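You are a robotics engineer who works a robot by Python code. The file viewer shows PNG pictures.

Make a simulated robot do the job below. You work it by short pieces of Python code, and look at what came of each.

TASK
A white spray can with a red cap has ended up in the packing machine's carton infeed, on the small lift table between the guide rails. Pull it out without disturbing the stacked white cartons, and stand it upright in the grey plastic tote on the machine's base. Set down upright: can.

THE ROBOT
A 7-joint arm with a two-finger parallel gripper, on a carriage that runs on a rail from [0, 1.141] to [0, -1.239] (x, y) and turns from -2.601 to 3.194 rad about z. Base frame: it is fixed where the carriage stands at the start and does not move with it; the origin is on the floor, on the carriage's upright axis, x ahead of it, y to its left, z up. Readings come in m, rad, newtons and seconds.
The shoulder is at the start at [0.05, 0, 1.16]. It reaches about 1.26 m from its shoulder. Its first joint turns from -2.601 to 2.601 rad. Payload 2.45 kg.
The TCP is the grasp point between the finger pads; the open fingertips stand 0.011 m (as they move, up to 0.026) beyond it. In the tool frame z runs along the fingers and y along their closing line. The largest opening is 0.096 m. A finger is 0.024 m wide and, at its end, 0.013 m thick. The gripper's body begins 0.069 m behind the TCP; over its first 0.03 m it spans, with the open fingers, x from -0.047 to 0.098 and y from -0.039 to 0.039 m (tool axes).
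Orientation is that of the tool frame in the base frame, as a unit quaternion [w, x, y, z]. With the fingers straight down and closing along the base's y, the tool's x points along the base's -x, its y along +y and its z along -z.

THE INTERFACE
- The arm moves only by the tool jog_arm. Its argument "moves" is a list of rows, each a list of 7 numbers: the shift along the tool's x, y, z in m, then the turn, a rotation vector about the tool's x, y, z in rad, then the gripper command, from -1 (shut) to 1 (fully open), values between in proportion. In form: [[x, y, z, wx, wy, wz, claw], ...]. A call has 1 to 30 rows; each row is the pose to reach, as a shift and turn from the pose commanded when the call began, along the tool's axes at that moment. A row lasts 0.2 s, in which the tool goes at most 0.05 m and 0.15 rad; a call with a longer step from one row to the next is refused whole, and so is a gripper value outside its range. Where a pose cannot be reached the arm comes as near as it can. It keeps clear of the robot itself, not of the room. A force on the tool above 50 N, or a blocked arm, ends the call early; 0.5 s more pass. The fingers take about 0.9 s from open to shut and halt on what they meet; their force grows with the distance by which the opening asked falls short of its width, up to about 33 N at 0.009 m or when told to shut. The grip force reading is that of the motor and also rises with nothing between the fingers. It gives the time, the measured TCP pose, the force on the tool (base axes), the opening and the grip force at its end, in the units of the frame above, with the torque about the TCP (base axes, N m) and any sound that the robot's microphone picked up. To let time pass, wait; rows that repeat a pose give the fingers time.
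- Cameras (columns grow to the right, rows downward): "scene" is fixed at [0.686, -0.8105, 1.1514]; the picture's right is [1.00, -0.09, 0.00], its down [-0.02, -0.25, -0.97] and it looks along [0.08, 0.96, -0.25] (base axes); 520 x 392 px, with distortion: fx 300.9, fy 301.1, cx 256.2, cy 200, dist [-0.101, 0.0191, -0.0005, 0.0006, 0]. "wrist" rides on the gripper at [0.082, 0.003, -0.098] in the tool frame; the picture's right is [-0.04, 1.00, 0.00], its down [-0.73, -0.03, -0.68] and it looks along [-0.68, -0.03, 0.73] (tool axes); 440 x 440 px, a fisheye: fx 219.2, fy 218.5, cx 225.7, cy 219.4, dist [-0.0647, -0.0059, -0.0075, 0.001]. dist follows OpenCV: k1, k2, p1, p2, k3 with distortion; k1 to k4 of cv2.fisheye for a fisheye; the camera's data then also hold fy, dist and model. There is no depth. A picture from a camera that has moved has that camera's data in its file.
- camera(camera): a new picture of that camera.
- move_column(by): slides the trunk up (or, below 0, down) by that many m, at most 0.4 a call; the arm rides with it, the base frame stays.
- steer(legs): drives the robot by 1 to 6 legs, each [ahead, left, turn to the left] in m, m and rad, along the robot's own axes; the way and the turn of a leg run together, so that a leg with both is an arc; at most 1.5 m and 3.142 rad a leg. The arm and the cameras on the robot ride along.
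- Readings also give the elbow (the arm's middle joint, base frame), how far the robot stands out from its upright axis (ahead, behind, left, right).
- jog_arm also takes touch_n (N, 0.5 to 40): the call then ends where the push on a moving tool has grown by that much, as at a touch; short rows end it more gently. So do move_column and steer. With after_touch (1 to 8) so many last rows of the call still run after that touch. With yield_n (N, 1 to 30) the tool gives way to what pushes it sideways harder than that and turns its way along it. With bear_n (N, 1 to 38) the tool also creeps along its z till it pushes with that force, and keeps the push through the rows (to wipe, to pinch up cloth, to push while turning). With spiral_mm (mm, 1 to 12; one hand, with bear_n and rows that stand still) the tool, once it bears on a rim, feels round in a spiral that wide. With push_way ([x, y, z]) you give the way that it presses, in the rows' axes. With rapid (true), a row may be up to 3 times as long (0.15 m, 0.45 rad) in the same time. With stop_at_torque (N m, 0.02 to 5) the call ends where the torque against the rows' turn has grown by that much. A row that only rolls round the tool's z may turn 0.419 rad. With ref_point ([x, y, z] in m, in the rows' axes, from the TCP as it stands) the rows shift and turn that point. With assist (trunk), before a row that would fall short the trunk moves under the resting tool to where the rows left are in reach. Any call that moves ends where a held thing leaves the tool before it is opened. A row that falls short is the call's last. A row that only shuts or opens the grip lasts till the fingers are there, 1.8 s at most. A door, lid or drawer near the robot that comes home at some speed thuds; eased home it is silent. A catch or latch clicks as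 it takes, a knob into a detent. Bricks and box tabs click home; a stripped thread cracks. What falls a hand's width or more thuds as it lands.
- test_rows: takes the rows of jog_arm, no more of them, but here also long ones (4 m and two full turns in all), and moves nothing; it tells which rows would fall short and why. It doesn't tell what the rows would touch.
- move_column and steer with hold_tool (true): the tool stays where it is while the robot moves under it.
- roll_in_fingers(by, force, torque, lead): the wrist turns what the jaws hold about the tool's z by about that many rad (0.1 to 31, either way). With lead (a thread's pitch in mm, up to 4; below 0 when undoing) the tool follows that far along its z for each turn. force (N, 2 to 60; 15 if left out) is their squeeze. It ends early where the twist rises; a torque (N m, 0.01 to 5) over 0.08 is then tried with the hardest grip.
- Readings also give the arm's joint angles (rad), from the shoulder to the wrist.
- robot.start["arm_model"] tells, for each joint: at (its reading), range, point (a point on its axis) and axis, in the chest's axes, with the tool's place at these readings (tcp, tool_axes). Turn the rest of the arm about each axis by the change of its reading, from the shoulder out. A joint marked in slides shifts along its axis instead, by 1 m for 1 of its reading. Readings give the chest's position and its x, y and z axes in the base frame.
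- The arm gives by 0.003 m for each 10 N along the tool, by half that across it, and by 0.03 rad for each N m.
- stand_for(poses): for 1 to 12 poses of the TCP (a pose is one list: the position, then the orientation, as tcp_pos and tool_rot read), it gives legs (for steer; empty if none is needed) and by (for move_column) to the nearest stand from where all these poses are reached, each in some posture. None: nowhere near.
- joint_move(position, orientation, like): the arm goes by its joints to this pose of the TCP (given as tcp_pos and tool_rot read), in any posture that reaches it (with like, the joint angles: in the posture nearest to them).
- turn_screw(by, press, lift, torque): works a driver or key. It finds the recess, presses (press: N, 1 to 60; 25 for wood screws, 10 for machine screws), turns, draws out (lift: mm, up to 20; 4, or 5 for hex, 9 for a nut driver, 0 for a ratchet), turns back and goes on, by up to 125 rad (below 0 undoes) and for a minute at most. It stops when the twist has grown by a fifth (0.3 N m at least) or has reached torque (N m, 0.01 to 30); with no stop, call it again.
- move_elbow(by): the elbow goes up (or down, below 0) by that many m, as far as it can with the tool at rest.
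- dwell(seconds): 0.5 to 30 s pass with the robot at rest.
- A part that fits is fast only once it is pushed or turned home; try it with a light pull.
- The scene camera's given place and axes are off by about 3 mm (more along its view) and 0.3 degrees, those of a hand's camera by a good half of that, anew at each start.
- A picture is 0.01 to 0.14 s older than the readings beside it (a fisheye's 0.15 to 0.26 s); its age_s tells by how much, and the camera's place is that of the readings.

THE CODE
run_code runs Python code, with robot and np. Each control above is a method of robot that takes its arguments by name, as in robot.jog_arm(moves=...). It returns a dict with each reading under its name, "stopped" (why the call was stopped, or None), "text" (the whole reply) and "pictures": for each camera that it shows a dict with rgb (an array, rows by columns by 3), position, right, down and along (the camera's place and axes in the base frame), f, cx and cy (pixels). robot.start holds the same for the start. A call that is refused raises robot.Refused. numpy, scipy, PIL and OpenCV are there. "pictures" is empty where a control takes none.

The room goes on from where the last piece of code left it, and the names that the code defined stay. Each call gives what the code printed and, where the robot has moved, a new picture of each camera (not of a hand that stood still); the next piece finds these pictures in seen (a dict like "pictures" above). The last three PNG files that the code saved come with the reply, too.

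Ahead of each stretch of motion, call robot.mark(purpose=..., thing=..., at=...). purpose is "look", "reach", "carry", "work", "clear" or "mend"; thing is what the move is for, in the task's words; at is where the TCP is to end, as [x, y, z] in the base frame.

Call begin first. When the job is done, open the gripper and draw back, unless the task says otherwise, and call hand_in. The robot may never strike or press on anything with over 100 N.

Request:
begin()

```text
The code runs in /workdir/runs/start0.
clock: 0.0
tcp_pos: [0.8945, -0.1822, 1.2904]
tool_rot: [0.0, 0.0, 1.0, -0.001]
force: [0.1, 0.5, 0.1]
moment: [-0.02, -0.01, 0.04]
finger_gap: 0.0961
finger_force: 0.1
joint angles: [0.211, 1.953, 0.236, 0.236, 0.0, -1.953, -0.211]
elbow: [0.8056, -0.1628, 1.4726]
trunk travel left (down, up): [-0.665, 0.045]
robot x, y, heading: [0.0024, -0.0024, -0.0]
stands out: [0.942, 0.219, 1.351, 1.449]
chest position: [0.0001, 0.0006, 1.1598]
chest axes: [[1.0, 0.0, 0.0], [0.0, 1.0, 0.0], [0.0, 0.0, 1.0]]
at 0 s; pictures: scene, wrist
```

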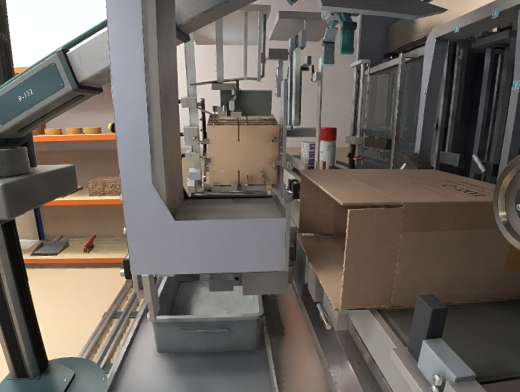

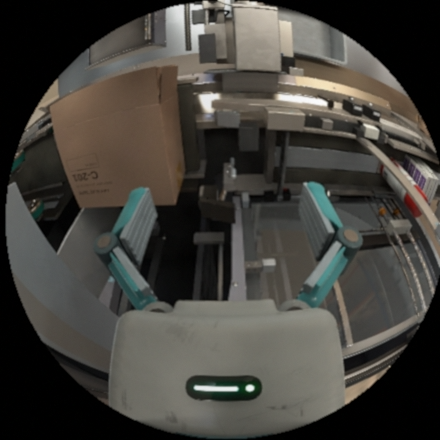

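```python
from PIL import Image
import cv2
s=robot.start
for k,v in s.items():
    if k!='pictures': print(k,v)
for c,p in s['pictures'].items():
    print(c,{k:v for k,v in p.items() if k!='rgb'})
    Image.fromarray(p['rgb']).resize((p['rgb'].shape[1]*3,p['rgb'].shape[0]*3),Image.BICUBIC).save(f'{c}0.png')
```

```text
stopped None
text clock: 0.0
tcp_pos: [0.8945, -0.1822, 1.2904]
tool_rot: [0.0, 0.0, 1.0, -0.001]
force: [0.1, 0.5, 0.1]
moment: [-0.02, -0.01, 0.04]
finger_gap: 0.0961
finger_force: 0.1
joint angles: [0.211, 1.953, 0.236, 0.236, 0.0, -1.953, -0.211]
elbow: [0.8056, -0.1628, 1.4726]
trunk travel left (down, up): [-0.665, 0.045]
robot x, y, heading: [0.0024, -0.0024, -0.0]
stands out: [0.942, 0.219, 1.351, 1.449]
chest position: [0.0001, 0.0006, 1.1598]
chest axes: [[1.0, 0.0, 0.0], [0.0, 1.0, 0.0], [0.0, 0.0, 1.0]]
clock 0.0
tcp_pos [0.8945, -0.1822, 1.2904]
tool_rot [0.0, 0.0, 1.0, -0.001]
force [0.1, 0.5, 0.1]
moment [-0.02, -0.01, 0.04]
finger_gap 0.0961
finger_force 0.1
joint angles [0.211, 1.953, 0.236, 0.236, 0.0, -1.953, -0.211]
elbow [0.8056, -0.1628, 1.4726]
trunk travel left (down, up) [-0.665, 0.045]
robot x, y, heading [0.0024, -0.0024, -0.0]
stands out [0.942, 0.219, 1.351, 1.449]
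chest position [0.0001, 0.0006, 1.1598]
chest axes [[1.0, 0.0, 0.0], [0.0, 1.0, 0.0], [0.0, 0.0, 1.0]]
arm_model {'at': [0.21206, 1.95285, 0.23579, 0.23579, 0.0, -1.95302, -0.21188], 'range': [[-2.56563, 2.56563], [0.66323, 2.40855], [0.0, 0.29671], [0.0, 0.29671], [-2.86234, 2.86234], [-2.00713, 2.00713], [-3.00197, 3.00197]], 'point': [[0.05, 0.0, -0.13], [0.05, 0.0, 0.0], [0.5723, -0.1124, 0.2147], [0.8043, -0.1623, 0.31], [0.8043, -0.1623, 0.31], [0.895, -0.1819, 0.3473], [0.895, -0.1819, 0.2823]], 'axis': [[0.0, 0.0, -1.0], [-0.2104, -0.9776, 0.0], [0.9071, -0.1952, 0.3729], [0.9071, -0.1952, 0.3729], [0.9071, -0.1952, 0.3729], [-0.2104, -0.9776, 0.0], [-0.0001, 0.0, -1.0]], 'slides': [False, False, True, True, False, False, False], 'tcp': [0.895, -0.1819, 0.1307], 'tool_axes': [[-1.0, 0.0001, 0.0001], [0.0001, 1.0, 0.0], [-0.0001, 0.0, -1.0]]}
scene {'position': array([ 0.686 , -0.8105,  1.1514]), 'right': array([ 0.9962, -0.087 ,  0.    ]), 'down': array([-0.0216, -0.2473, -0.9687]), 'along': array([ 0.0843,  0.965 , -0.2483]), 'f': 300.9, 'cx': 256.2, 'cy': 200.0, 'fy': 301.1, 'dist': array([-0.101 ,  0.0191, -0.0005,  0.0006,  0.    ]), 'model': 'radial', 'age_s': 0.103}
wrist {'position': array([ 0.8134, -0.1785,  1.3896]), 'right': array([ 0.0396,  0.9992, -0.0013]), 'down': array([ 0.7341, -0.0282,  0.6784]), 'along': array([ 0.6779, -0.0277, -0.7346]), 'f': 219.2, 'cx': 225.7, 'cy': 219.4, 'fy': 218.5, 'dist': array([-0.0647, -0.0059, -0.0075,  0.001 ]), 'model': 'fisheye', 'age_s': 0.212}
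at 0 s; pictures: scene0.png, wrist0.png
```

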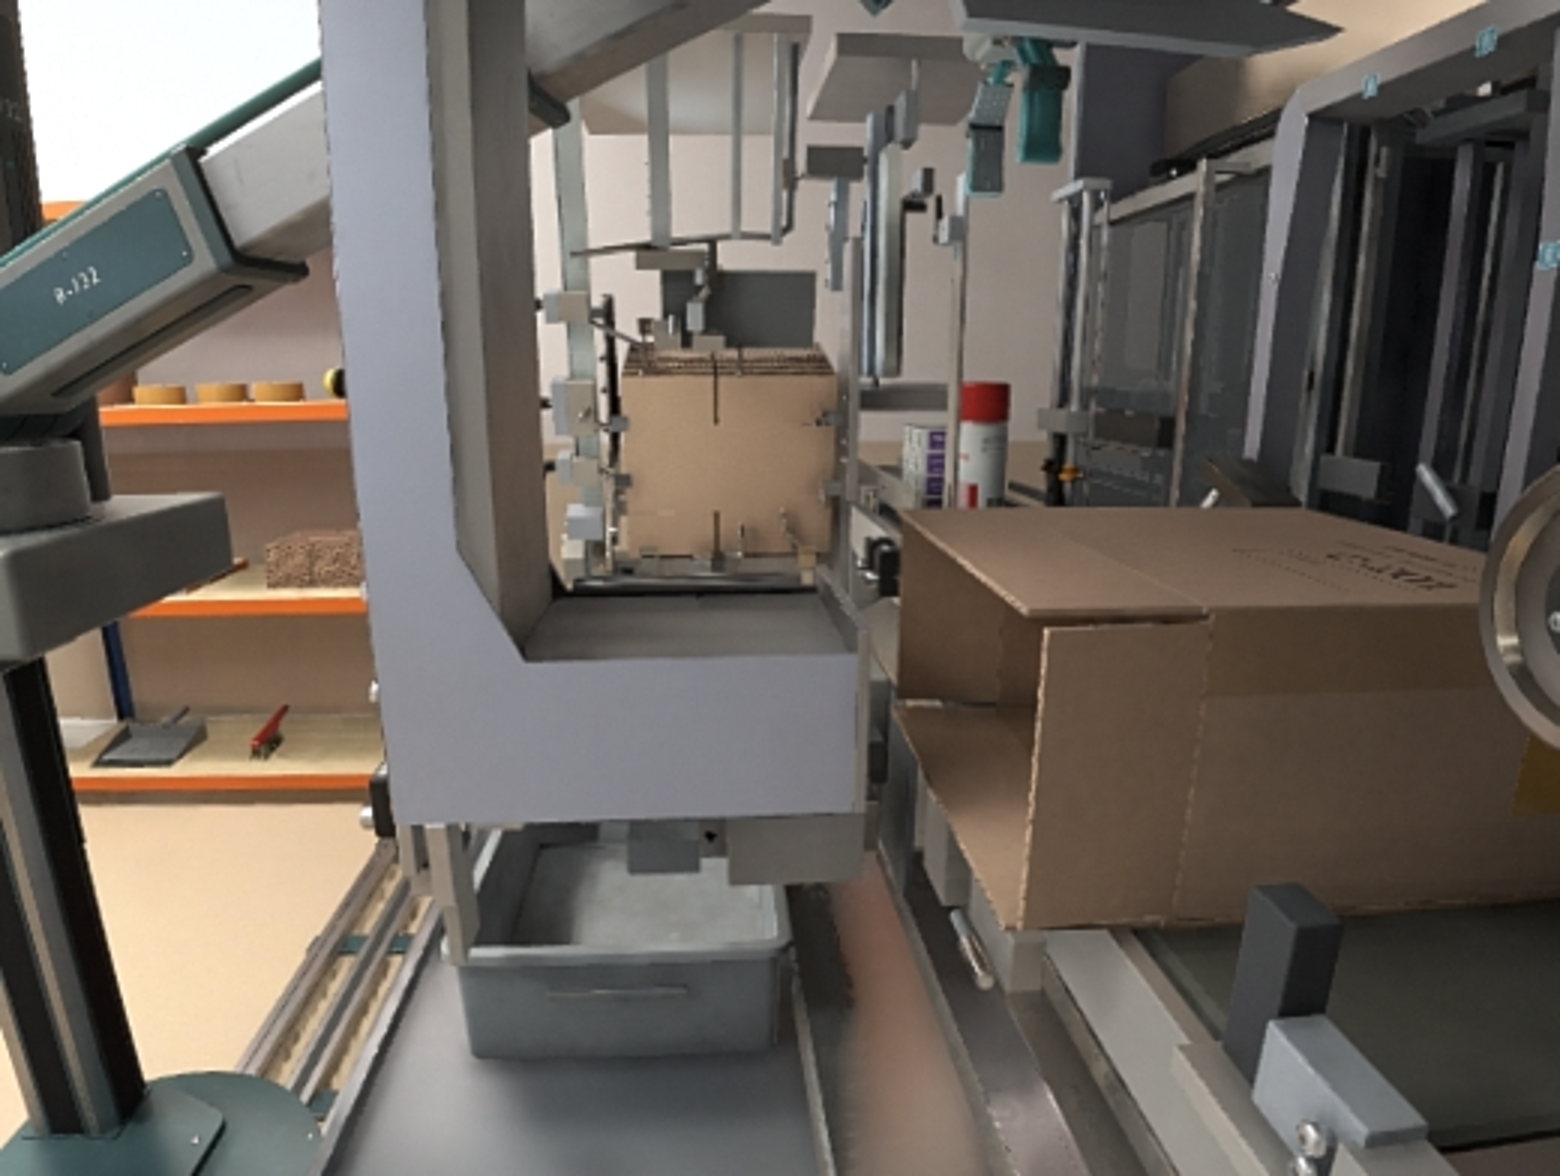

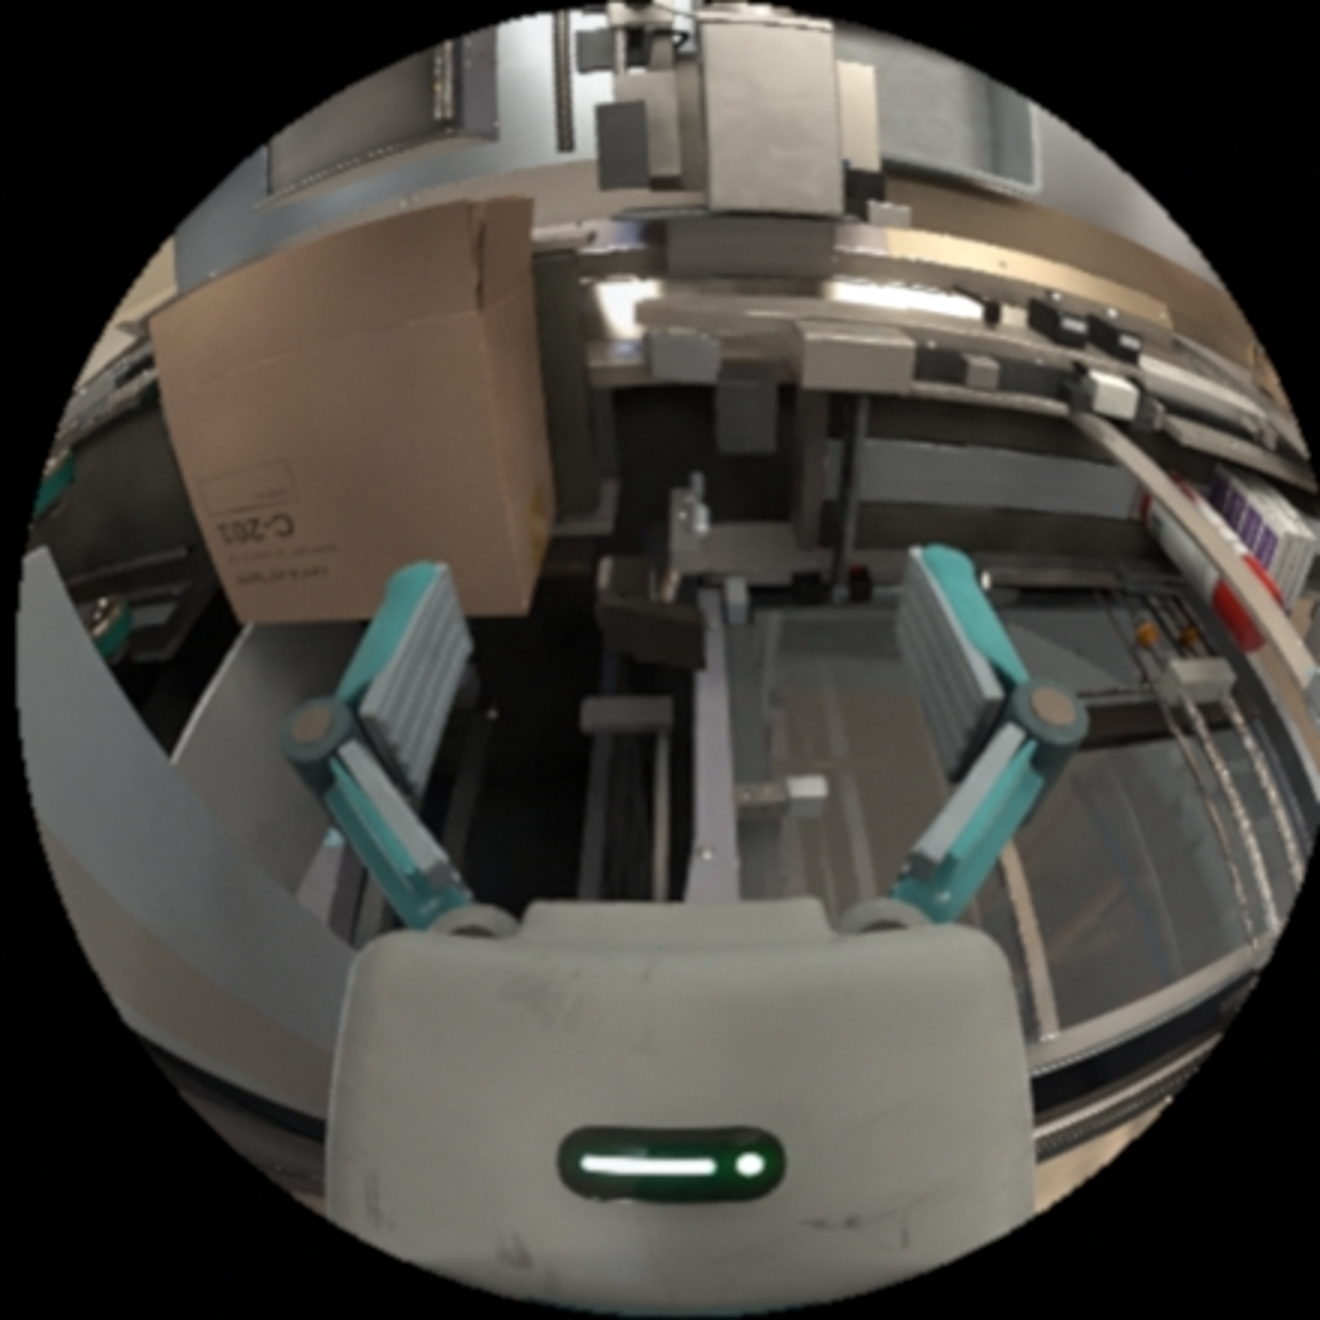

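```python
from scipy.spatial.transform import Rotation as R
def grab(cam,n=8):
    ps=[robot.camera(camera=cam)['pictures'][cam] for _ in range(n)]
    p=dict(ps[-1]); p['rgb']=np.mean([q['rgb'].astype(np.float32) for q in ps],0)
    return p
def K(p): return np.array([[p['f'],0,p['cx']],[0,p['fy'],p['cy']],[0,0,1.]])
def Rc(p): return np.array([p['right'],p['down'],p['along']]).T
def ray(p,uv):
    uv=np.array(uv,float).reshape(-1,1,2)
    if p['model']=='fisheye':
        x=(uv[:,0,0]-p['cx'])/p['f']; y=(uv[:,0,1]-p['cy'])/p['fy']; td=np.hypot(x,y); k=p['dist']
        t=td.copy()
        for _ in range(30):
            f=t*(1+k[0]*t**2+k[1]*t**4+k[2]*t**6+k[3]*t**8)-td
            t-=f/(1+3*k[0]*t**2+5*k[1]*t**4+7*k[2]*t**6+9*k[3]*t**8)
        d=np.stack([np.sin(t)*x/np.maximum(td,1e-9),np.sin(t)*y/np.maximum(td,1e-9),np.cos(t)],1)
    else:
        n=cv2.undistortPoints(uv,K(p),np.array(p['dist'])).reshape(-1,2)
        d=np.c_[n,np.ones(len(n))]; d/=np.linalg.norm(d,axis=1,keepdims=True)
    d=d@Rc(p).T
    return d[0] if len(d)==1 else d
def proj(p,X):
    X=np.array(X,float); sh=X.shape[:-1]
    c=(X.reshape(-1,3)-p['position'])@Rc(p); k=p['dist']
    if p['model']=='fisheye':
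        r=np.hypot(c[:,0],c[:,1]); t=np.arctan2(r,c[:,2])
        td=t*(1+k[0]*t**2+k[1]*t**4+k[2]*t**6+k[3]*t**8); td=np.where(t>1.35,10,td)
        x=td*c[:,0]/np.maximum(r,1e-9); y=td*c[:,1]/np.maximum(r,1e-9)
    else:
        z=np.maximum(c[:,2],1e-3); a=c[:,0]/z; b=c[:,1]/z; r2=a*a+b*b; g=1+k[0]*r2+k[1]*r2**2
        x=a*g+2*k[2]*a*b+k[3]*(r2+2*a*a); y=b*g+k[2]*(r2+2*b*b)+2*k[3]*a*b
    return np.stack([p['f']*x+p['cx'],p['fy']*y+p['cy']],1).reshape(*sh,2)
def tri(*obs):
    A=np.zeros((3,3)); b=np.zeros(3)
    for p,uv in obs:
        d=ray(p,uv); M=np.eye(3)-np.outer(d,d); A+=M; b+=M@p['position']
    X=np.linalg.solve(A,b)
    return X.round(4),[np.round(np.linalg.norm(proj(p,X)-uv),1) for p,uv in obs]
def onplane(p,uv,ax,val):
    d=ray(p,uv); return (p['position']+d*(val-p['position'][ax])/d[ax]).round(4)
def crop(p,x0,y0,x1,y1,name,sc=None,step=10,gamma=1.0,pts=None,lines=None):
    sc=sc or int(1300/max(x1-x0,y1-y0))
    W,H=(x1-x0)*sc,(y1-y0)*sc
    u,v=np.meshgrid(x0+np.arange(W)/sc,y0+np.arange(H)/sc)
    im=cv2.remap(p['rgb'].astype(np.float32),u.astype(np.float32),v.astype(np.float32),cv2.INTER_CUBIC)
    im=(np.clip(im/255,0,1)**gamma*255).astype(np.uint8).copy()
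    for x in range(-(-x0//step)*step,x1,step):
        cv2.line(im,((x-x0)*sc,0),((x-x0)*sc,10),(255,255,0),1); cv2.putText(im,str(x),((x-x0)*sc-12,24),0,0.42,(255,255,0),1)
        for y in range(-(-y0//step)*step,y1,step): cv2.circle(im,((x-x0)*sc,(y-y0)*sc),1,(255,255,0),-1)
    for y in range(-(-y0//step)*step,y1,step):
        cv2.line(im,(0,(y-y0)*sc),(10,(y-y0)*sc),(255,255,0),1); cv2.putText(im,str(y),(12,(y-y0)*sc+4),0,0.42,(255,255,0),1)
    if pts is not None:
        for q in proj(p,np.array(pts).reshape(-1,3)):
            cv2.circle(im,(int((q[0]-x0)*sc),int((q[1]-y0)*sc)),2,(0,255,0),-1)
    Image.fromarray(im).save(name)
S0=grab('scene',10); W0=grab('wrist',10)
crop(S0,160,0,390,210,'a.png',gamma=0.8)
crop(S0,100,180,360,392,'b.png',gamma=0.7)
crop(W0,180,0,440,290,'c.png',gamma=0.8)
```

```text
at 0 s; pictures: a.png, b.png, c.png
```

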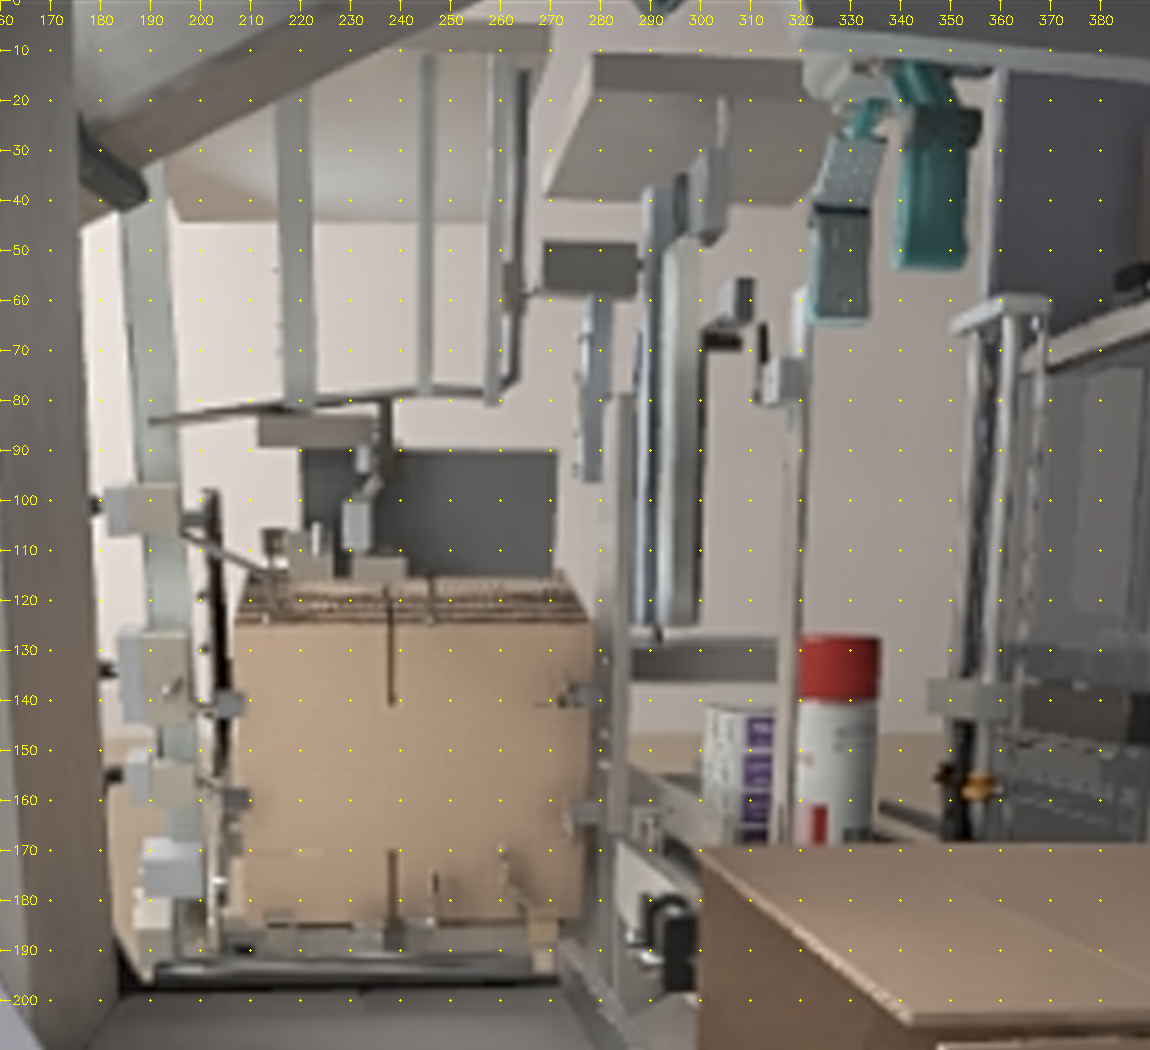

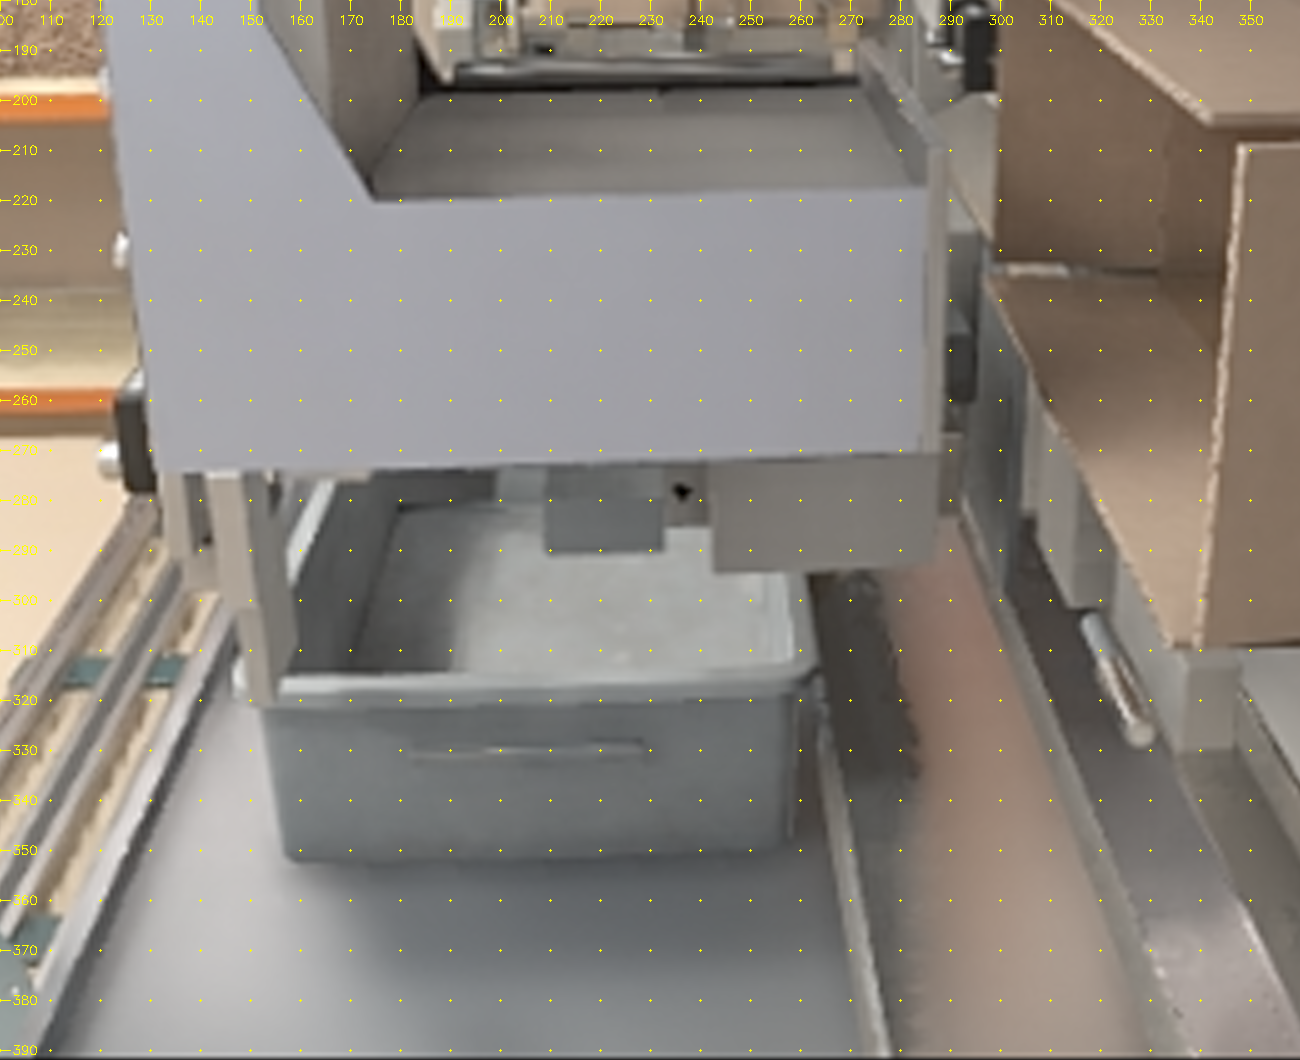

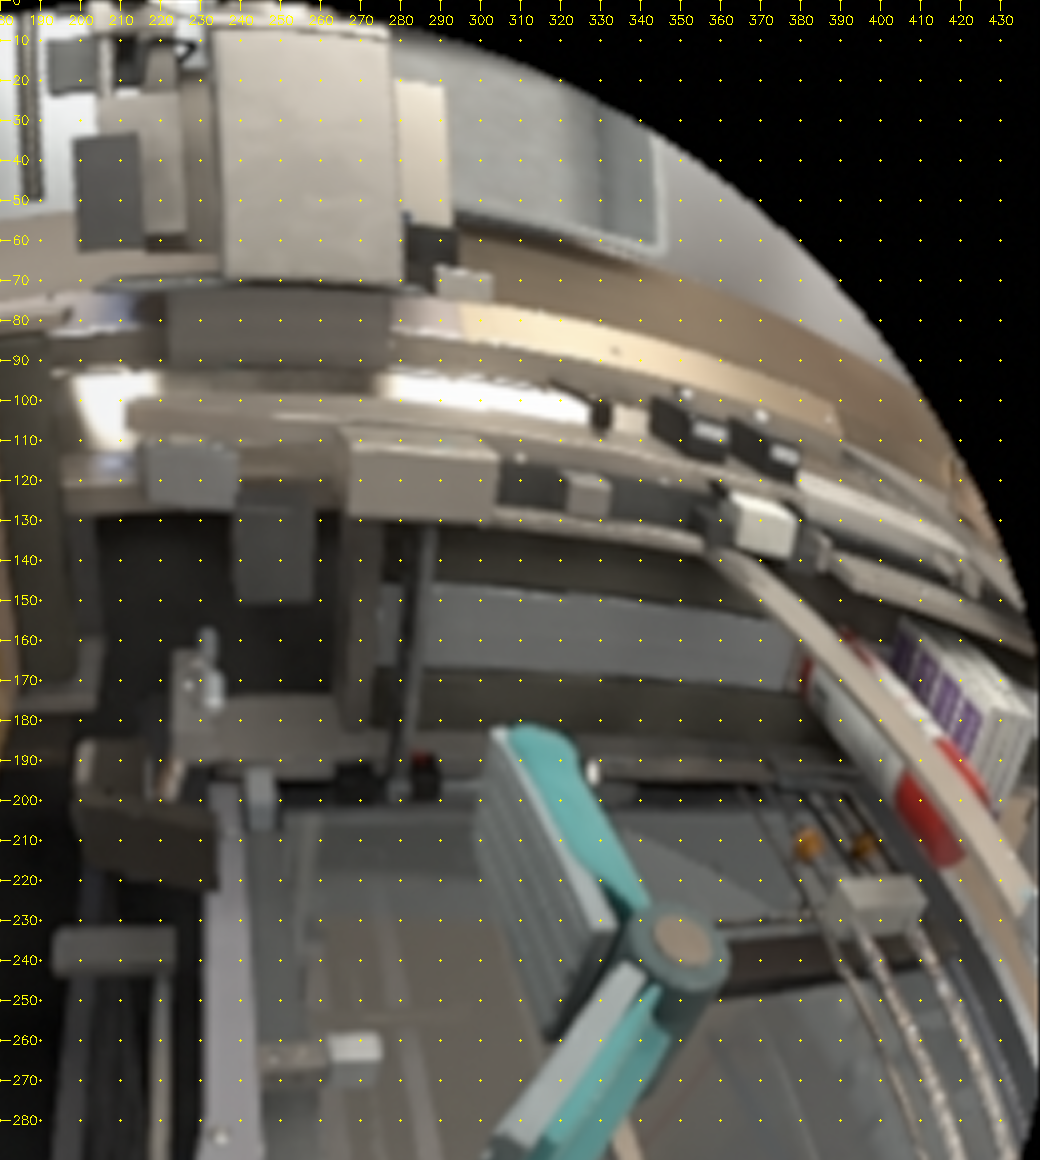

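```python
def virt(p,along,up,name,fov=100,N=1100,gamma=0.8):
    a=np.array(along,float); a/=np.linalg.norm(a); r=np.cross(a,up); r/=np.linalg.norm(r); d=np.cross(a,r)
    f=N/2/np.tan(np.radians(fov/2)); u,v=np.meshgrid(np.arange(N)-N/2,np.arange(N)-N/2)
    D=a+u[...,None]/f*r+v[...,None]/f*d
    m=proj(p,p['position']+D).astype(np.float32)
    im=cv2.remap(p['rgb'].astype(np.float32),m[...,0],m[...,1],cv2.INTER_CUBIC)
    q=dict(position=p['position'],right=r,down=d,along=a,f=f,fy=f,cx=N/2,cy=N/2,dist=np.zeros(5),model='radial',rgb=im)
    im=(np.clip(im/255,0,1)**gamma*255).astype(np.uint8).copy()
    for x in range(0,N,100):
        cv2.putText(im,str(x),(x-12,20),0,0.42,(255,255,0),1); cv2.putText(im,str(x),(4,x+4),0,0.42,(255,255,0),1)
        for y in range(0,N,100): cv2.circle(im,(x,y),1,(255,255,0),-1)
    if name: Image.fromarray(im).save(name)
    return q
V1=virt(W0,[0,0,-1],[1,0,0],'a.png',fov=130)
V2=virt(W0,[0.5,1,-0.4],[0,0,1],'b.png',fov=90)
V3=virt(W0,[1,0,0],[0,0,1],'c.png',fov=135)
print('cap top',tri((S0,(328,127.5)),(W0,(421,208))))
print('cap low',tri((S0,(328,140)),(W0,(409,191))))
print('orange',tri((S0,(356,157.5)),(W0,(382,211))))
print('block',tri((S0,(354,139)),(W0,(399,227))))
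```

```text
cap top (array([1.0346, 0.2683, 1.1365]), [np.float64(1.6), np.float64(2.2)])
cap low (array([1.0234, 0.2393, 1.093 ]), [np.float64(2.7), np.float64(3.6)])
orange (array([1.1357, 0.2369, 1.031 ]), [np.float64(1.5), np.float64(1.9)])
block (array([1.1373, 0.2706, 1.0952]), [np.float64(1.6), np.float64(2.0)])
at 0 s; pictures: a.png, b.png, c.png
```

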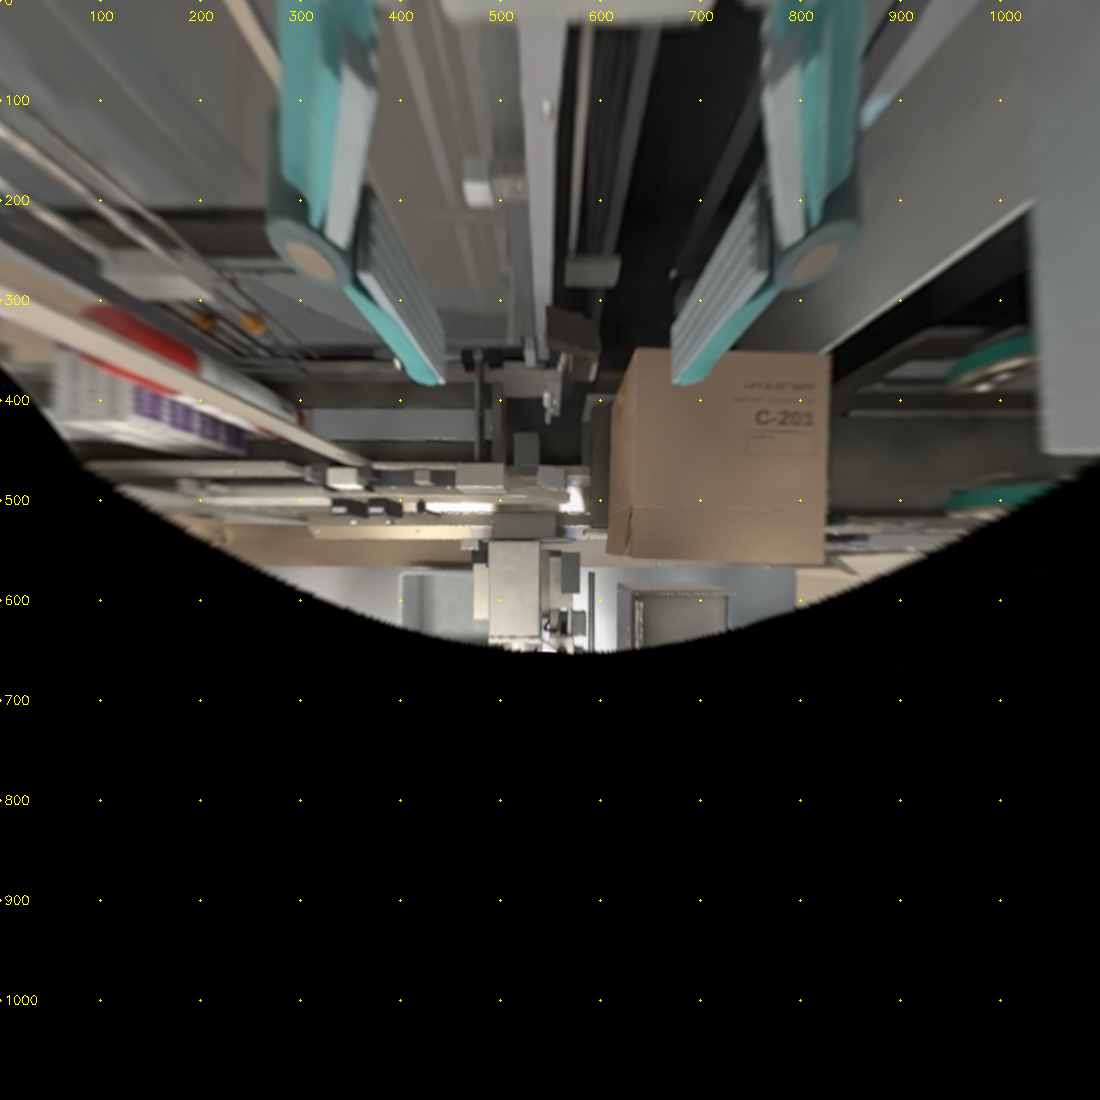

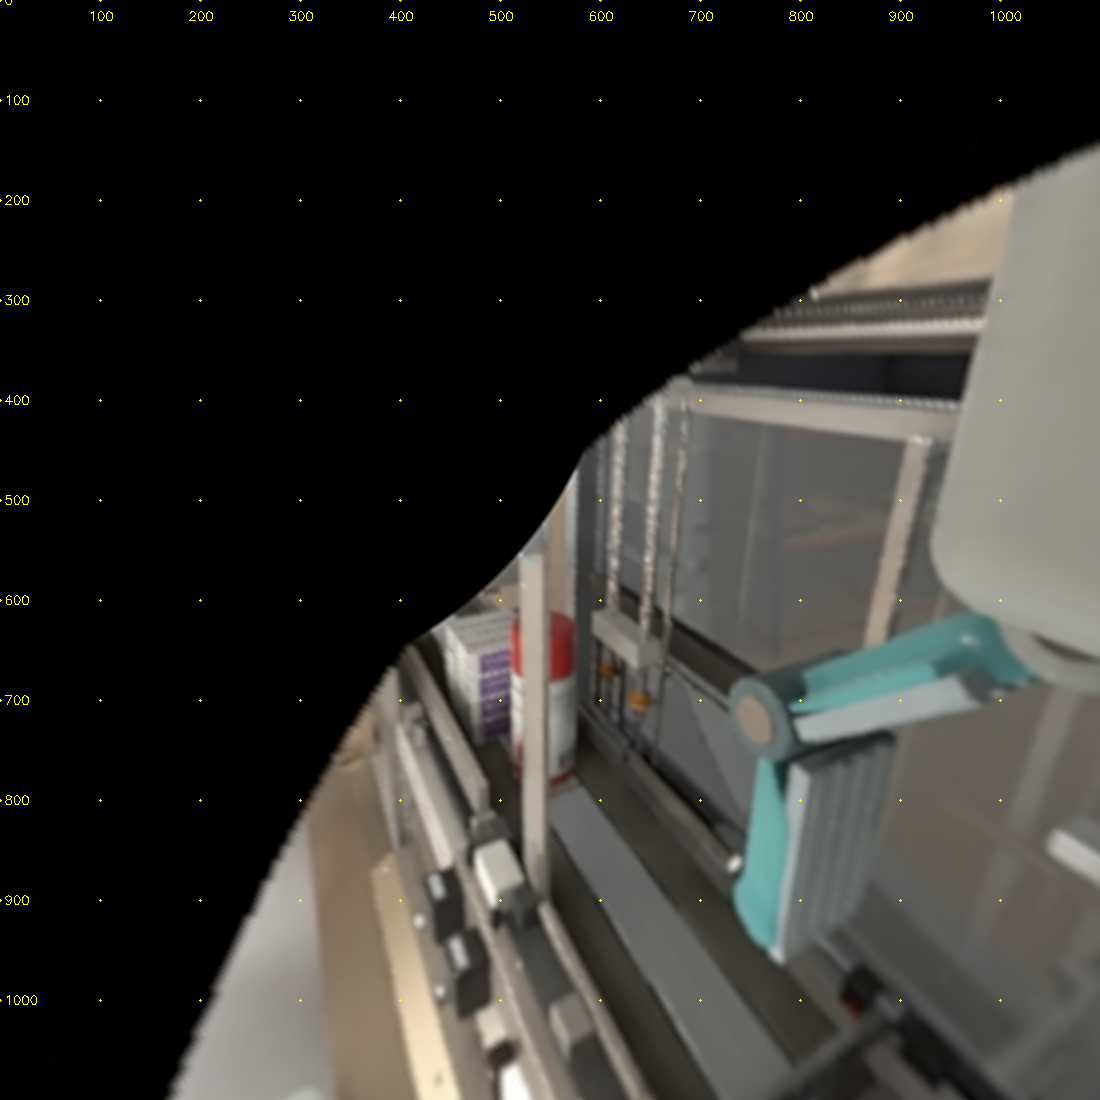

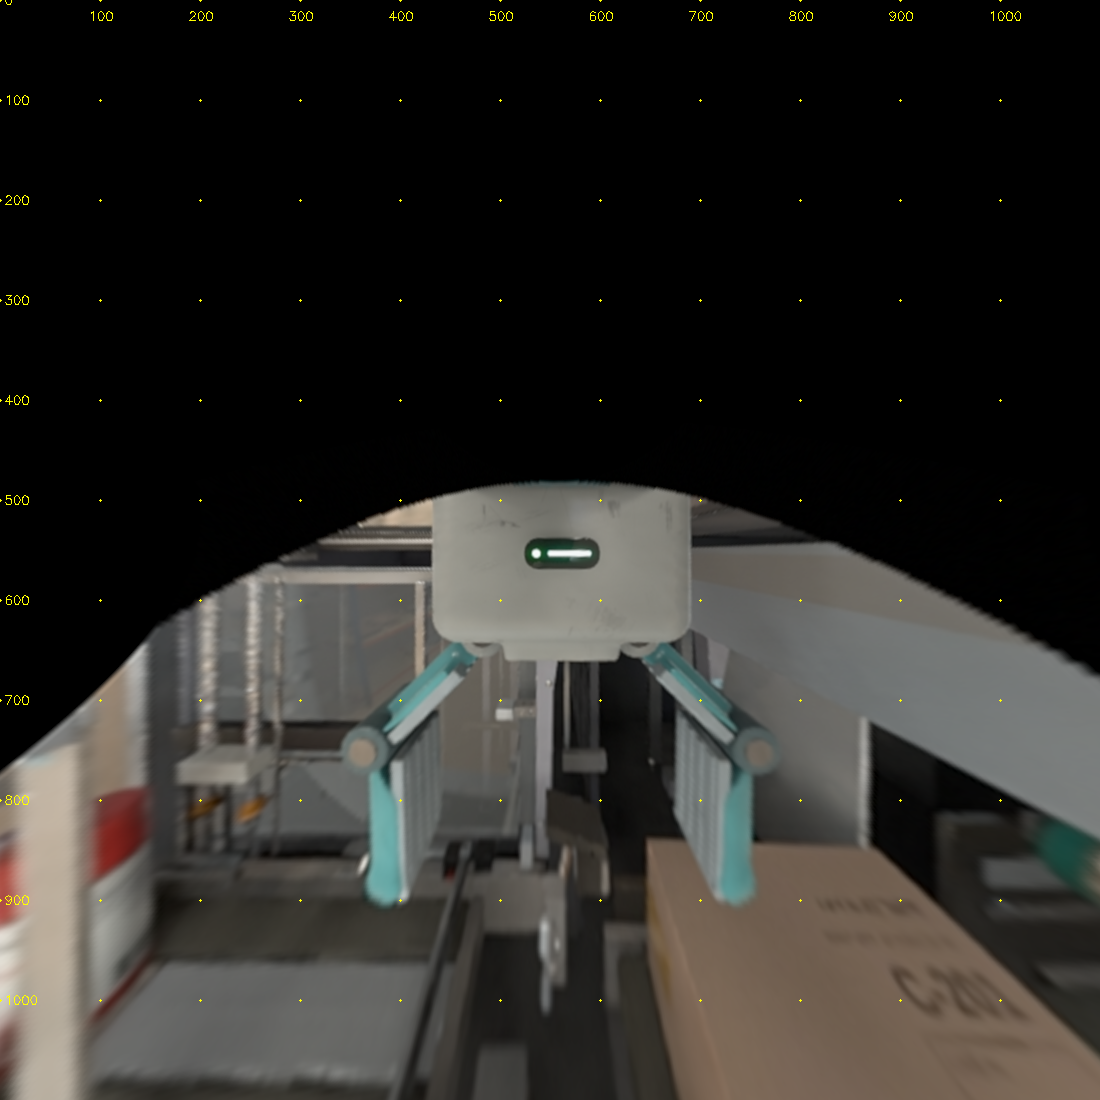

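```python
print('bracket near right',tri((S0,(285,217.5)),(W0,(236,69))))
print('bracket far right',tri((S0,(272,197)),(W0,(280,71))))
print('box far-left top',tri((S0,(299,169.5)),(W0,(157,67))))
print('box far-right top',tri((S0,(437,169)),(W0,(176,204))))
# vertical post: azimuth in both cameras
def azi(*obs):
    A=np.zeros((2,2)); b=np.zeros(2)
    for p,uv in obs:
        d=ray(p,uv)[:2]; d/=np.linalg.norm(d); M=np.eye(2)-np.outer(d,d); A+=M; b+=M@p['position'][:2]
    return np.linalg.solve(A,b).round(4)
print('post',azi((S0,(318,120)),(V2,(535,700))))
print('can',azi((S0,(328,133)),(V2,(543,650))))
print('can R',azi((S0,(335.7,133)),(V2,(574,650))))
for z in [0.5,0.55,0.6,0.65,0.7]:
    print(z,'tote',onplane(S0,(147,316),2,z),onplane(S0,(264,314),2,z),onplane(S0,(261,295),2,z),'|',onplane(W0,(346,64),2,z),onplane(W0,(295,55),2,z))
for y in [0.05,0.1,0.2,0.3,0.4,0.5,0.6,0.8]:
    print(y,[tuple(onplane(S0,uv,1,y)[[0,2]].round(2).tolist()) for uv in [(319,58),(284,80),(295,125),(278,19),(269,40),(207,124),(278,124),(207,185),(192,100),(260,80)]])
crop(S0,0,0,260,260,'a.png',gamma=0.8)
crop(S0,260,0,520,260,'b.png',gamma=0.7)
crop(S0,255,0,375,130,'c.png',gamma=0.9,step=5)
```

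```text
bracket near right (array([ 0.8191, -0.1579,  0.9401]), [np.float64(4.1), np.float64(4.0)])
bracket far right (array([ 0.8091, -0.0755,  0.9686]), [np.float64(7.3), np.float64(8.1)])
box far-left top (array([ 0.8084, -0.2778,  1.0697]), [np.float64(1.2), np.float64(1.2)])
box far-right top (array([ 1.0743, -0.2883,  1.067 ]), [np.float64(3.5), np.float64(3.2)])
post [0.9722 0.1662]
can [1.0684 0.3505]
can R [1.0792 0.2932]
0.5 tote [0.3804 0.1152 0.5   ] [0.7932 0.1001 0.5   ] [0.7952 0.2238 0.5   ] | [0.7372 0.3441 0.5   ] [0.7558 0.0976 0.5   ]
0.55 tote [0.4039 0.0441 0.55  ] [0.7849 0.0302 0.55  ] [0.7868 0.1444 0.55  ] | [0.7415 0.3148 0.55  ] [0.759  0.0821 0.55  ]
0.6 tote [ 0.4274 -0.0269  0.6   ] [ 0.7767 -0.0397  0.6   ] [0.7784 0.065  0.6   ] | [0.7458 0.2854 0.6   ] [0.7622 0.0665 0.6   ]
0.65 tote [ 0.4508 -0.098   0.65  ] [ 0.7685 -0.1096  0.65  ] [ 0.7701 -0.0143  0.65  ] | [0.7501 0.256  0.65  ] [0.7655 0.051  0.65  ]
0.7 tote [ 0.4743 -0.169   0.7   ] [ 0.7603 -0.1795  0.7   ] [ 0.7617 -0.0937  0.7   ] | [0.7543 0.2266 0.7   ] [0.7687 0.0355 0.7   ]
0.05 [(0.93, 1.33), (0.84, 1.27), (0.87, 1.15), (0.82, 1.43), (0.8, 1.37), (0.62, 1.15), (0.82, 1.15), (0.62, 0.98), (0.59, 1.21), (0.77, 1.27)]
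0.1 [(0.95, 1.34), (0.85, 1.28), (0.88, 1.15), (0.83, 1.44), (0.8, 1.38), (0.62, 1.15), (0.83, 1.15), (0.61, 0.97), (0.58, 1.22), (0.78, 1.27)]
0.2 [(0.98, 1.36), (0.86, 1.29), (0.9, 1.15), (0.84, 1.47), (0.81, 1.41), (0.61, 1.15), (0.85, 1.15), (0.61, 0.95), (0.57, 1.23), (0.79, 1.29)]
0.3 [(1.01, 1.38), (0.88, 1.3), (0.93, 1.15), (0.86, 1.51), (0.83, 1.44), (0.61, 1.15), (0.86, 1.15), (0.6, 0.93), (0.56, 1.23), (0.8, 1.3)]
0.4 [(1.04, 1.4), (0.9, 1.32), (0.95, 1.15), (0.87, 1.54), (0.84, 1.46), (0.6, 1.15), (0.88, 1.15), (0.59, 0.91), (0.54, 1.24), (0.81, 1.32)]
0.5 [(1.06, 1.42), (0.92, 1.33), (0.97, 1.14), (0.89, 1.57), (0.85, 1.49), (0.59, 1.15), (0.89, 1.15), (0.58, 0.89), (0.53, 1.25), (0.82, 1.33)]
0.6 [(1.09, 1.44), (0.93, 1.34), (0.99, 1.14), (0.9, 1.6), (0.87, 1.51), (0.58, 1.15), (0.91, 1.15), (0.57, 0.87), (0.52, 1.26), (0.83, 1.34)]
0.8 [(1.15, 1.48), (0.97, 1.37), (1.03, 1.14), (0.94, 1.67), (0.89, 1.56), (0.57, 1.15), (0.94, 1.15), (0.56, 0.83), (0.5, 1.27), (0.85, 1.37)]
at 0 s; pictures: a.png, b.png, c.png
```

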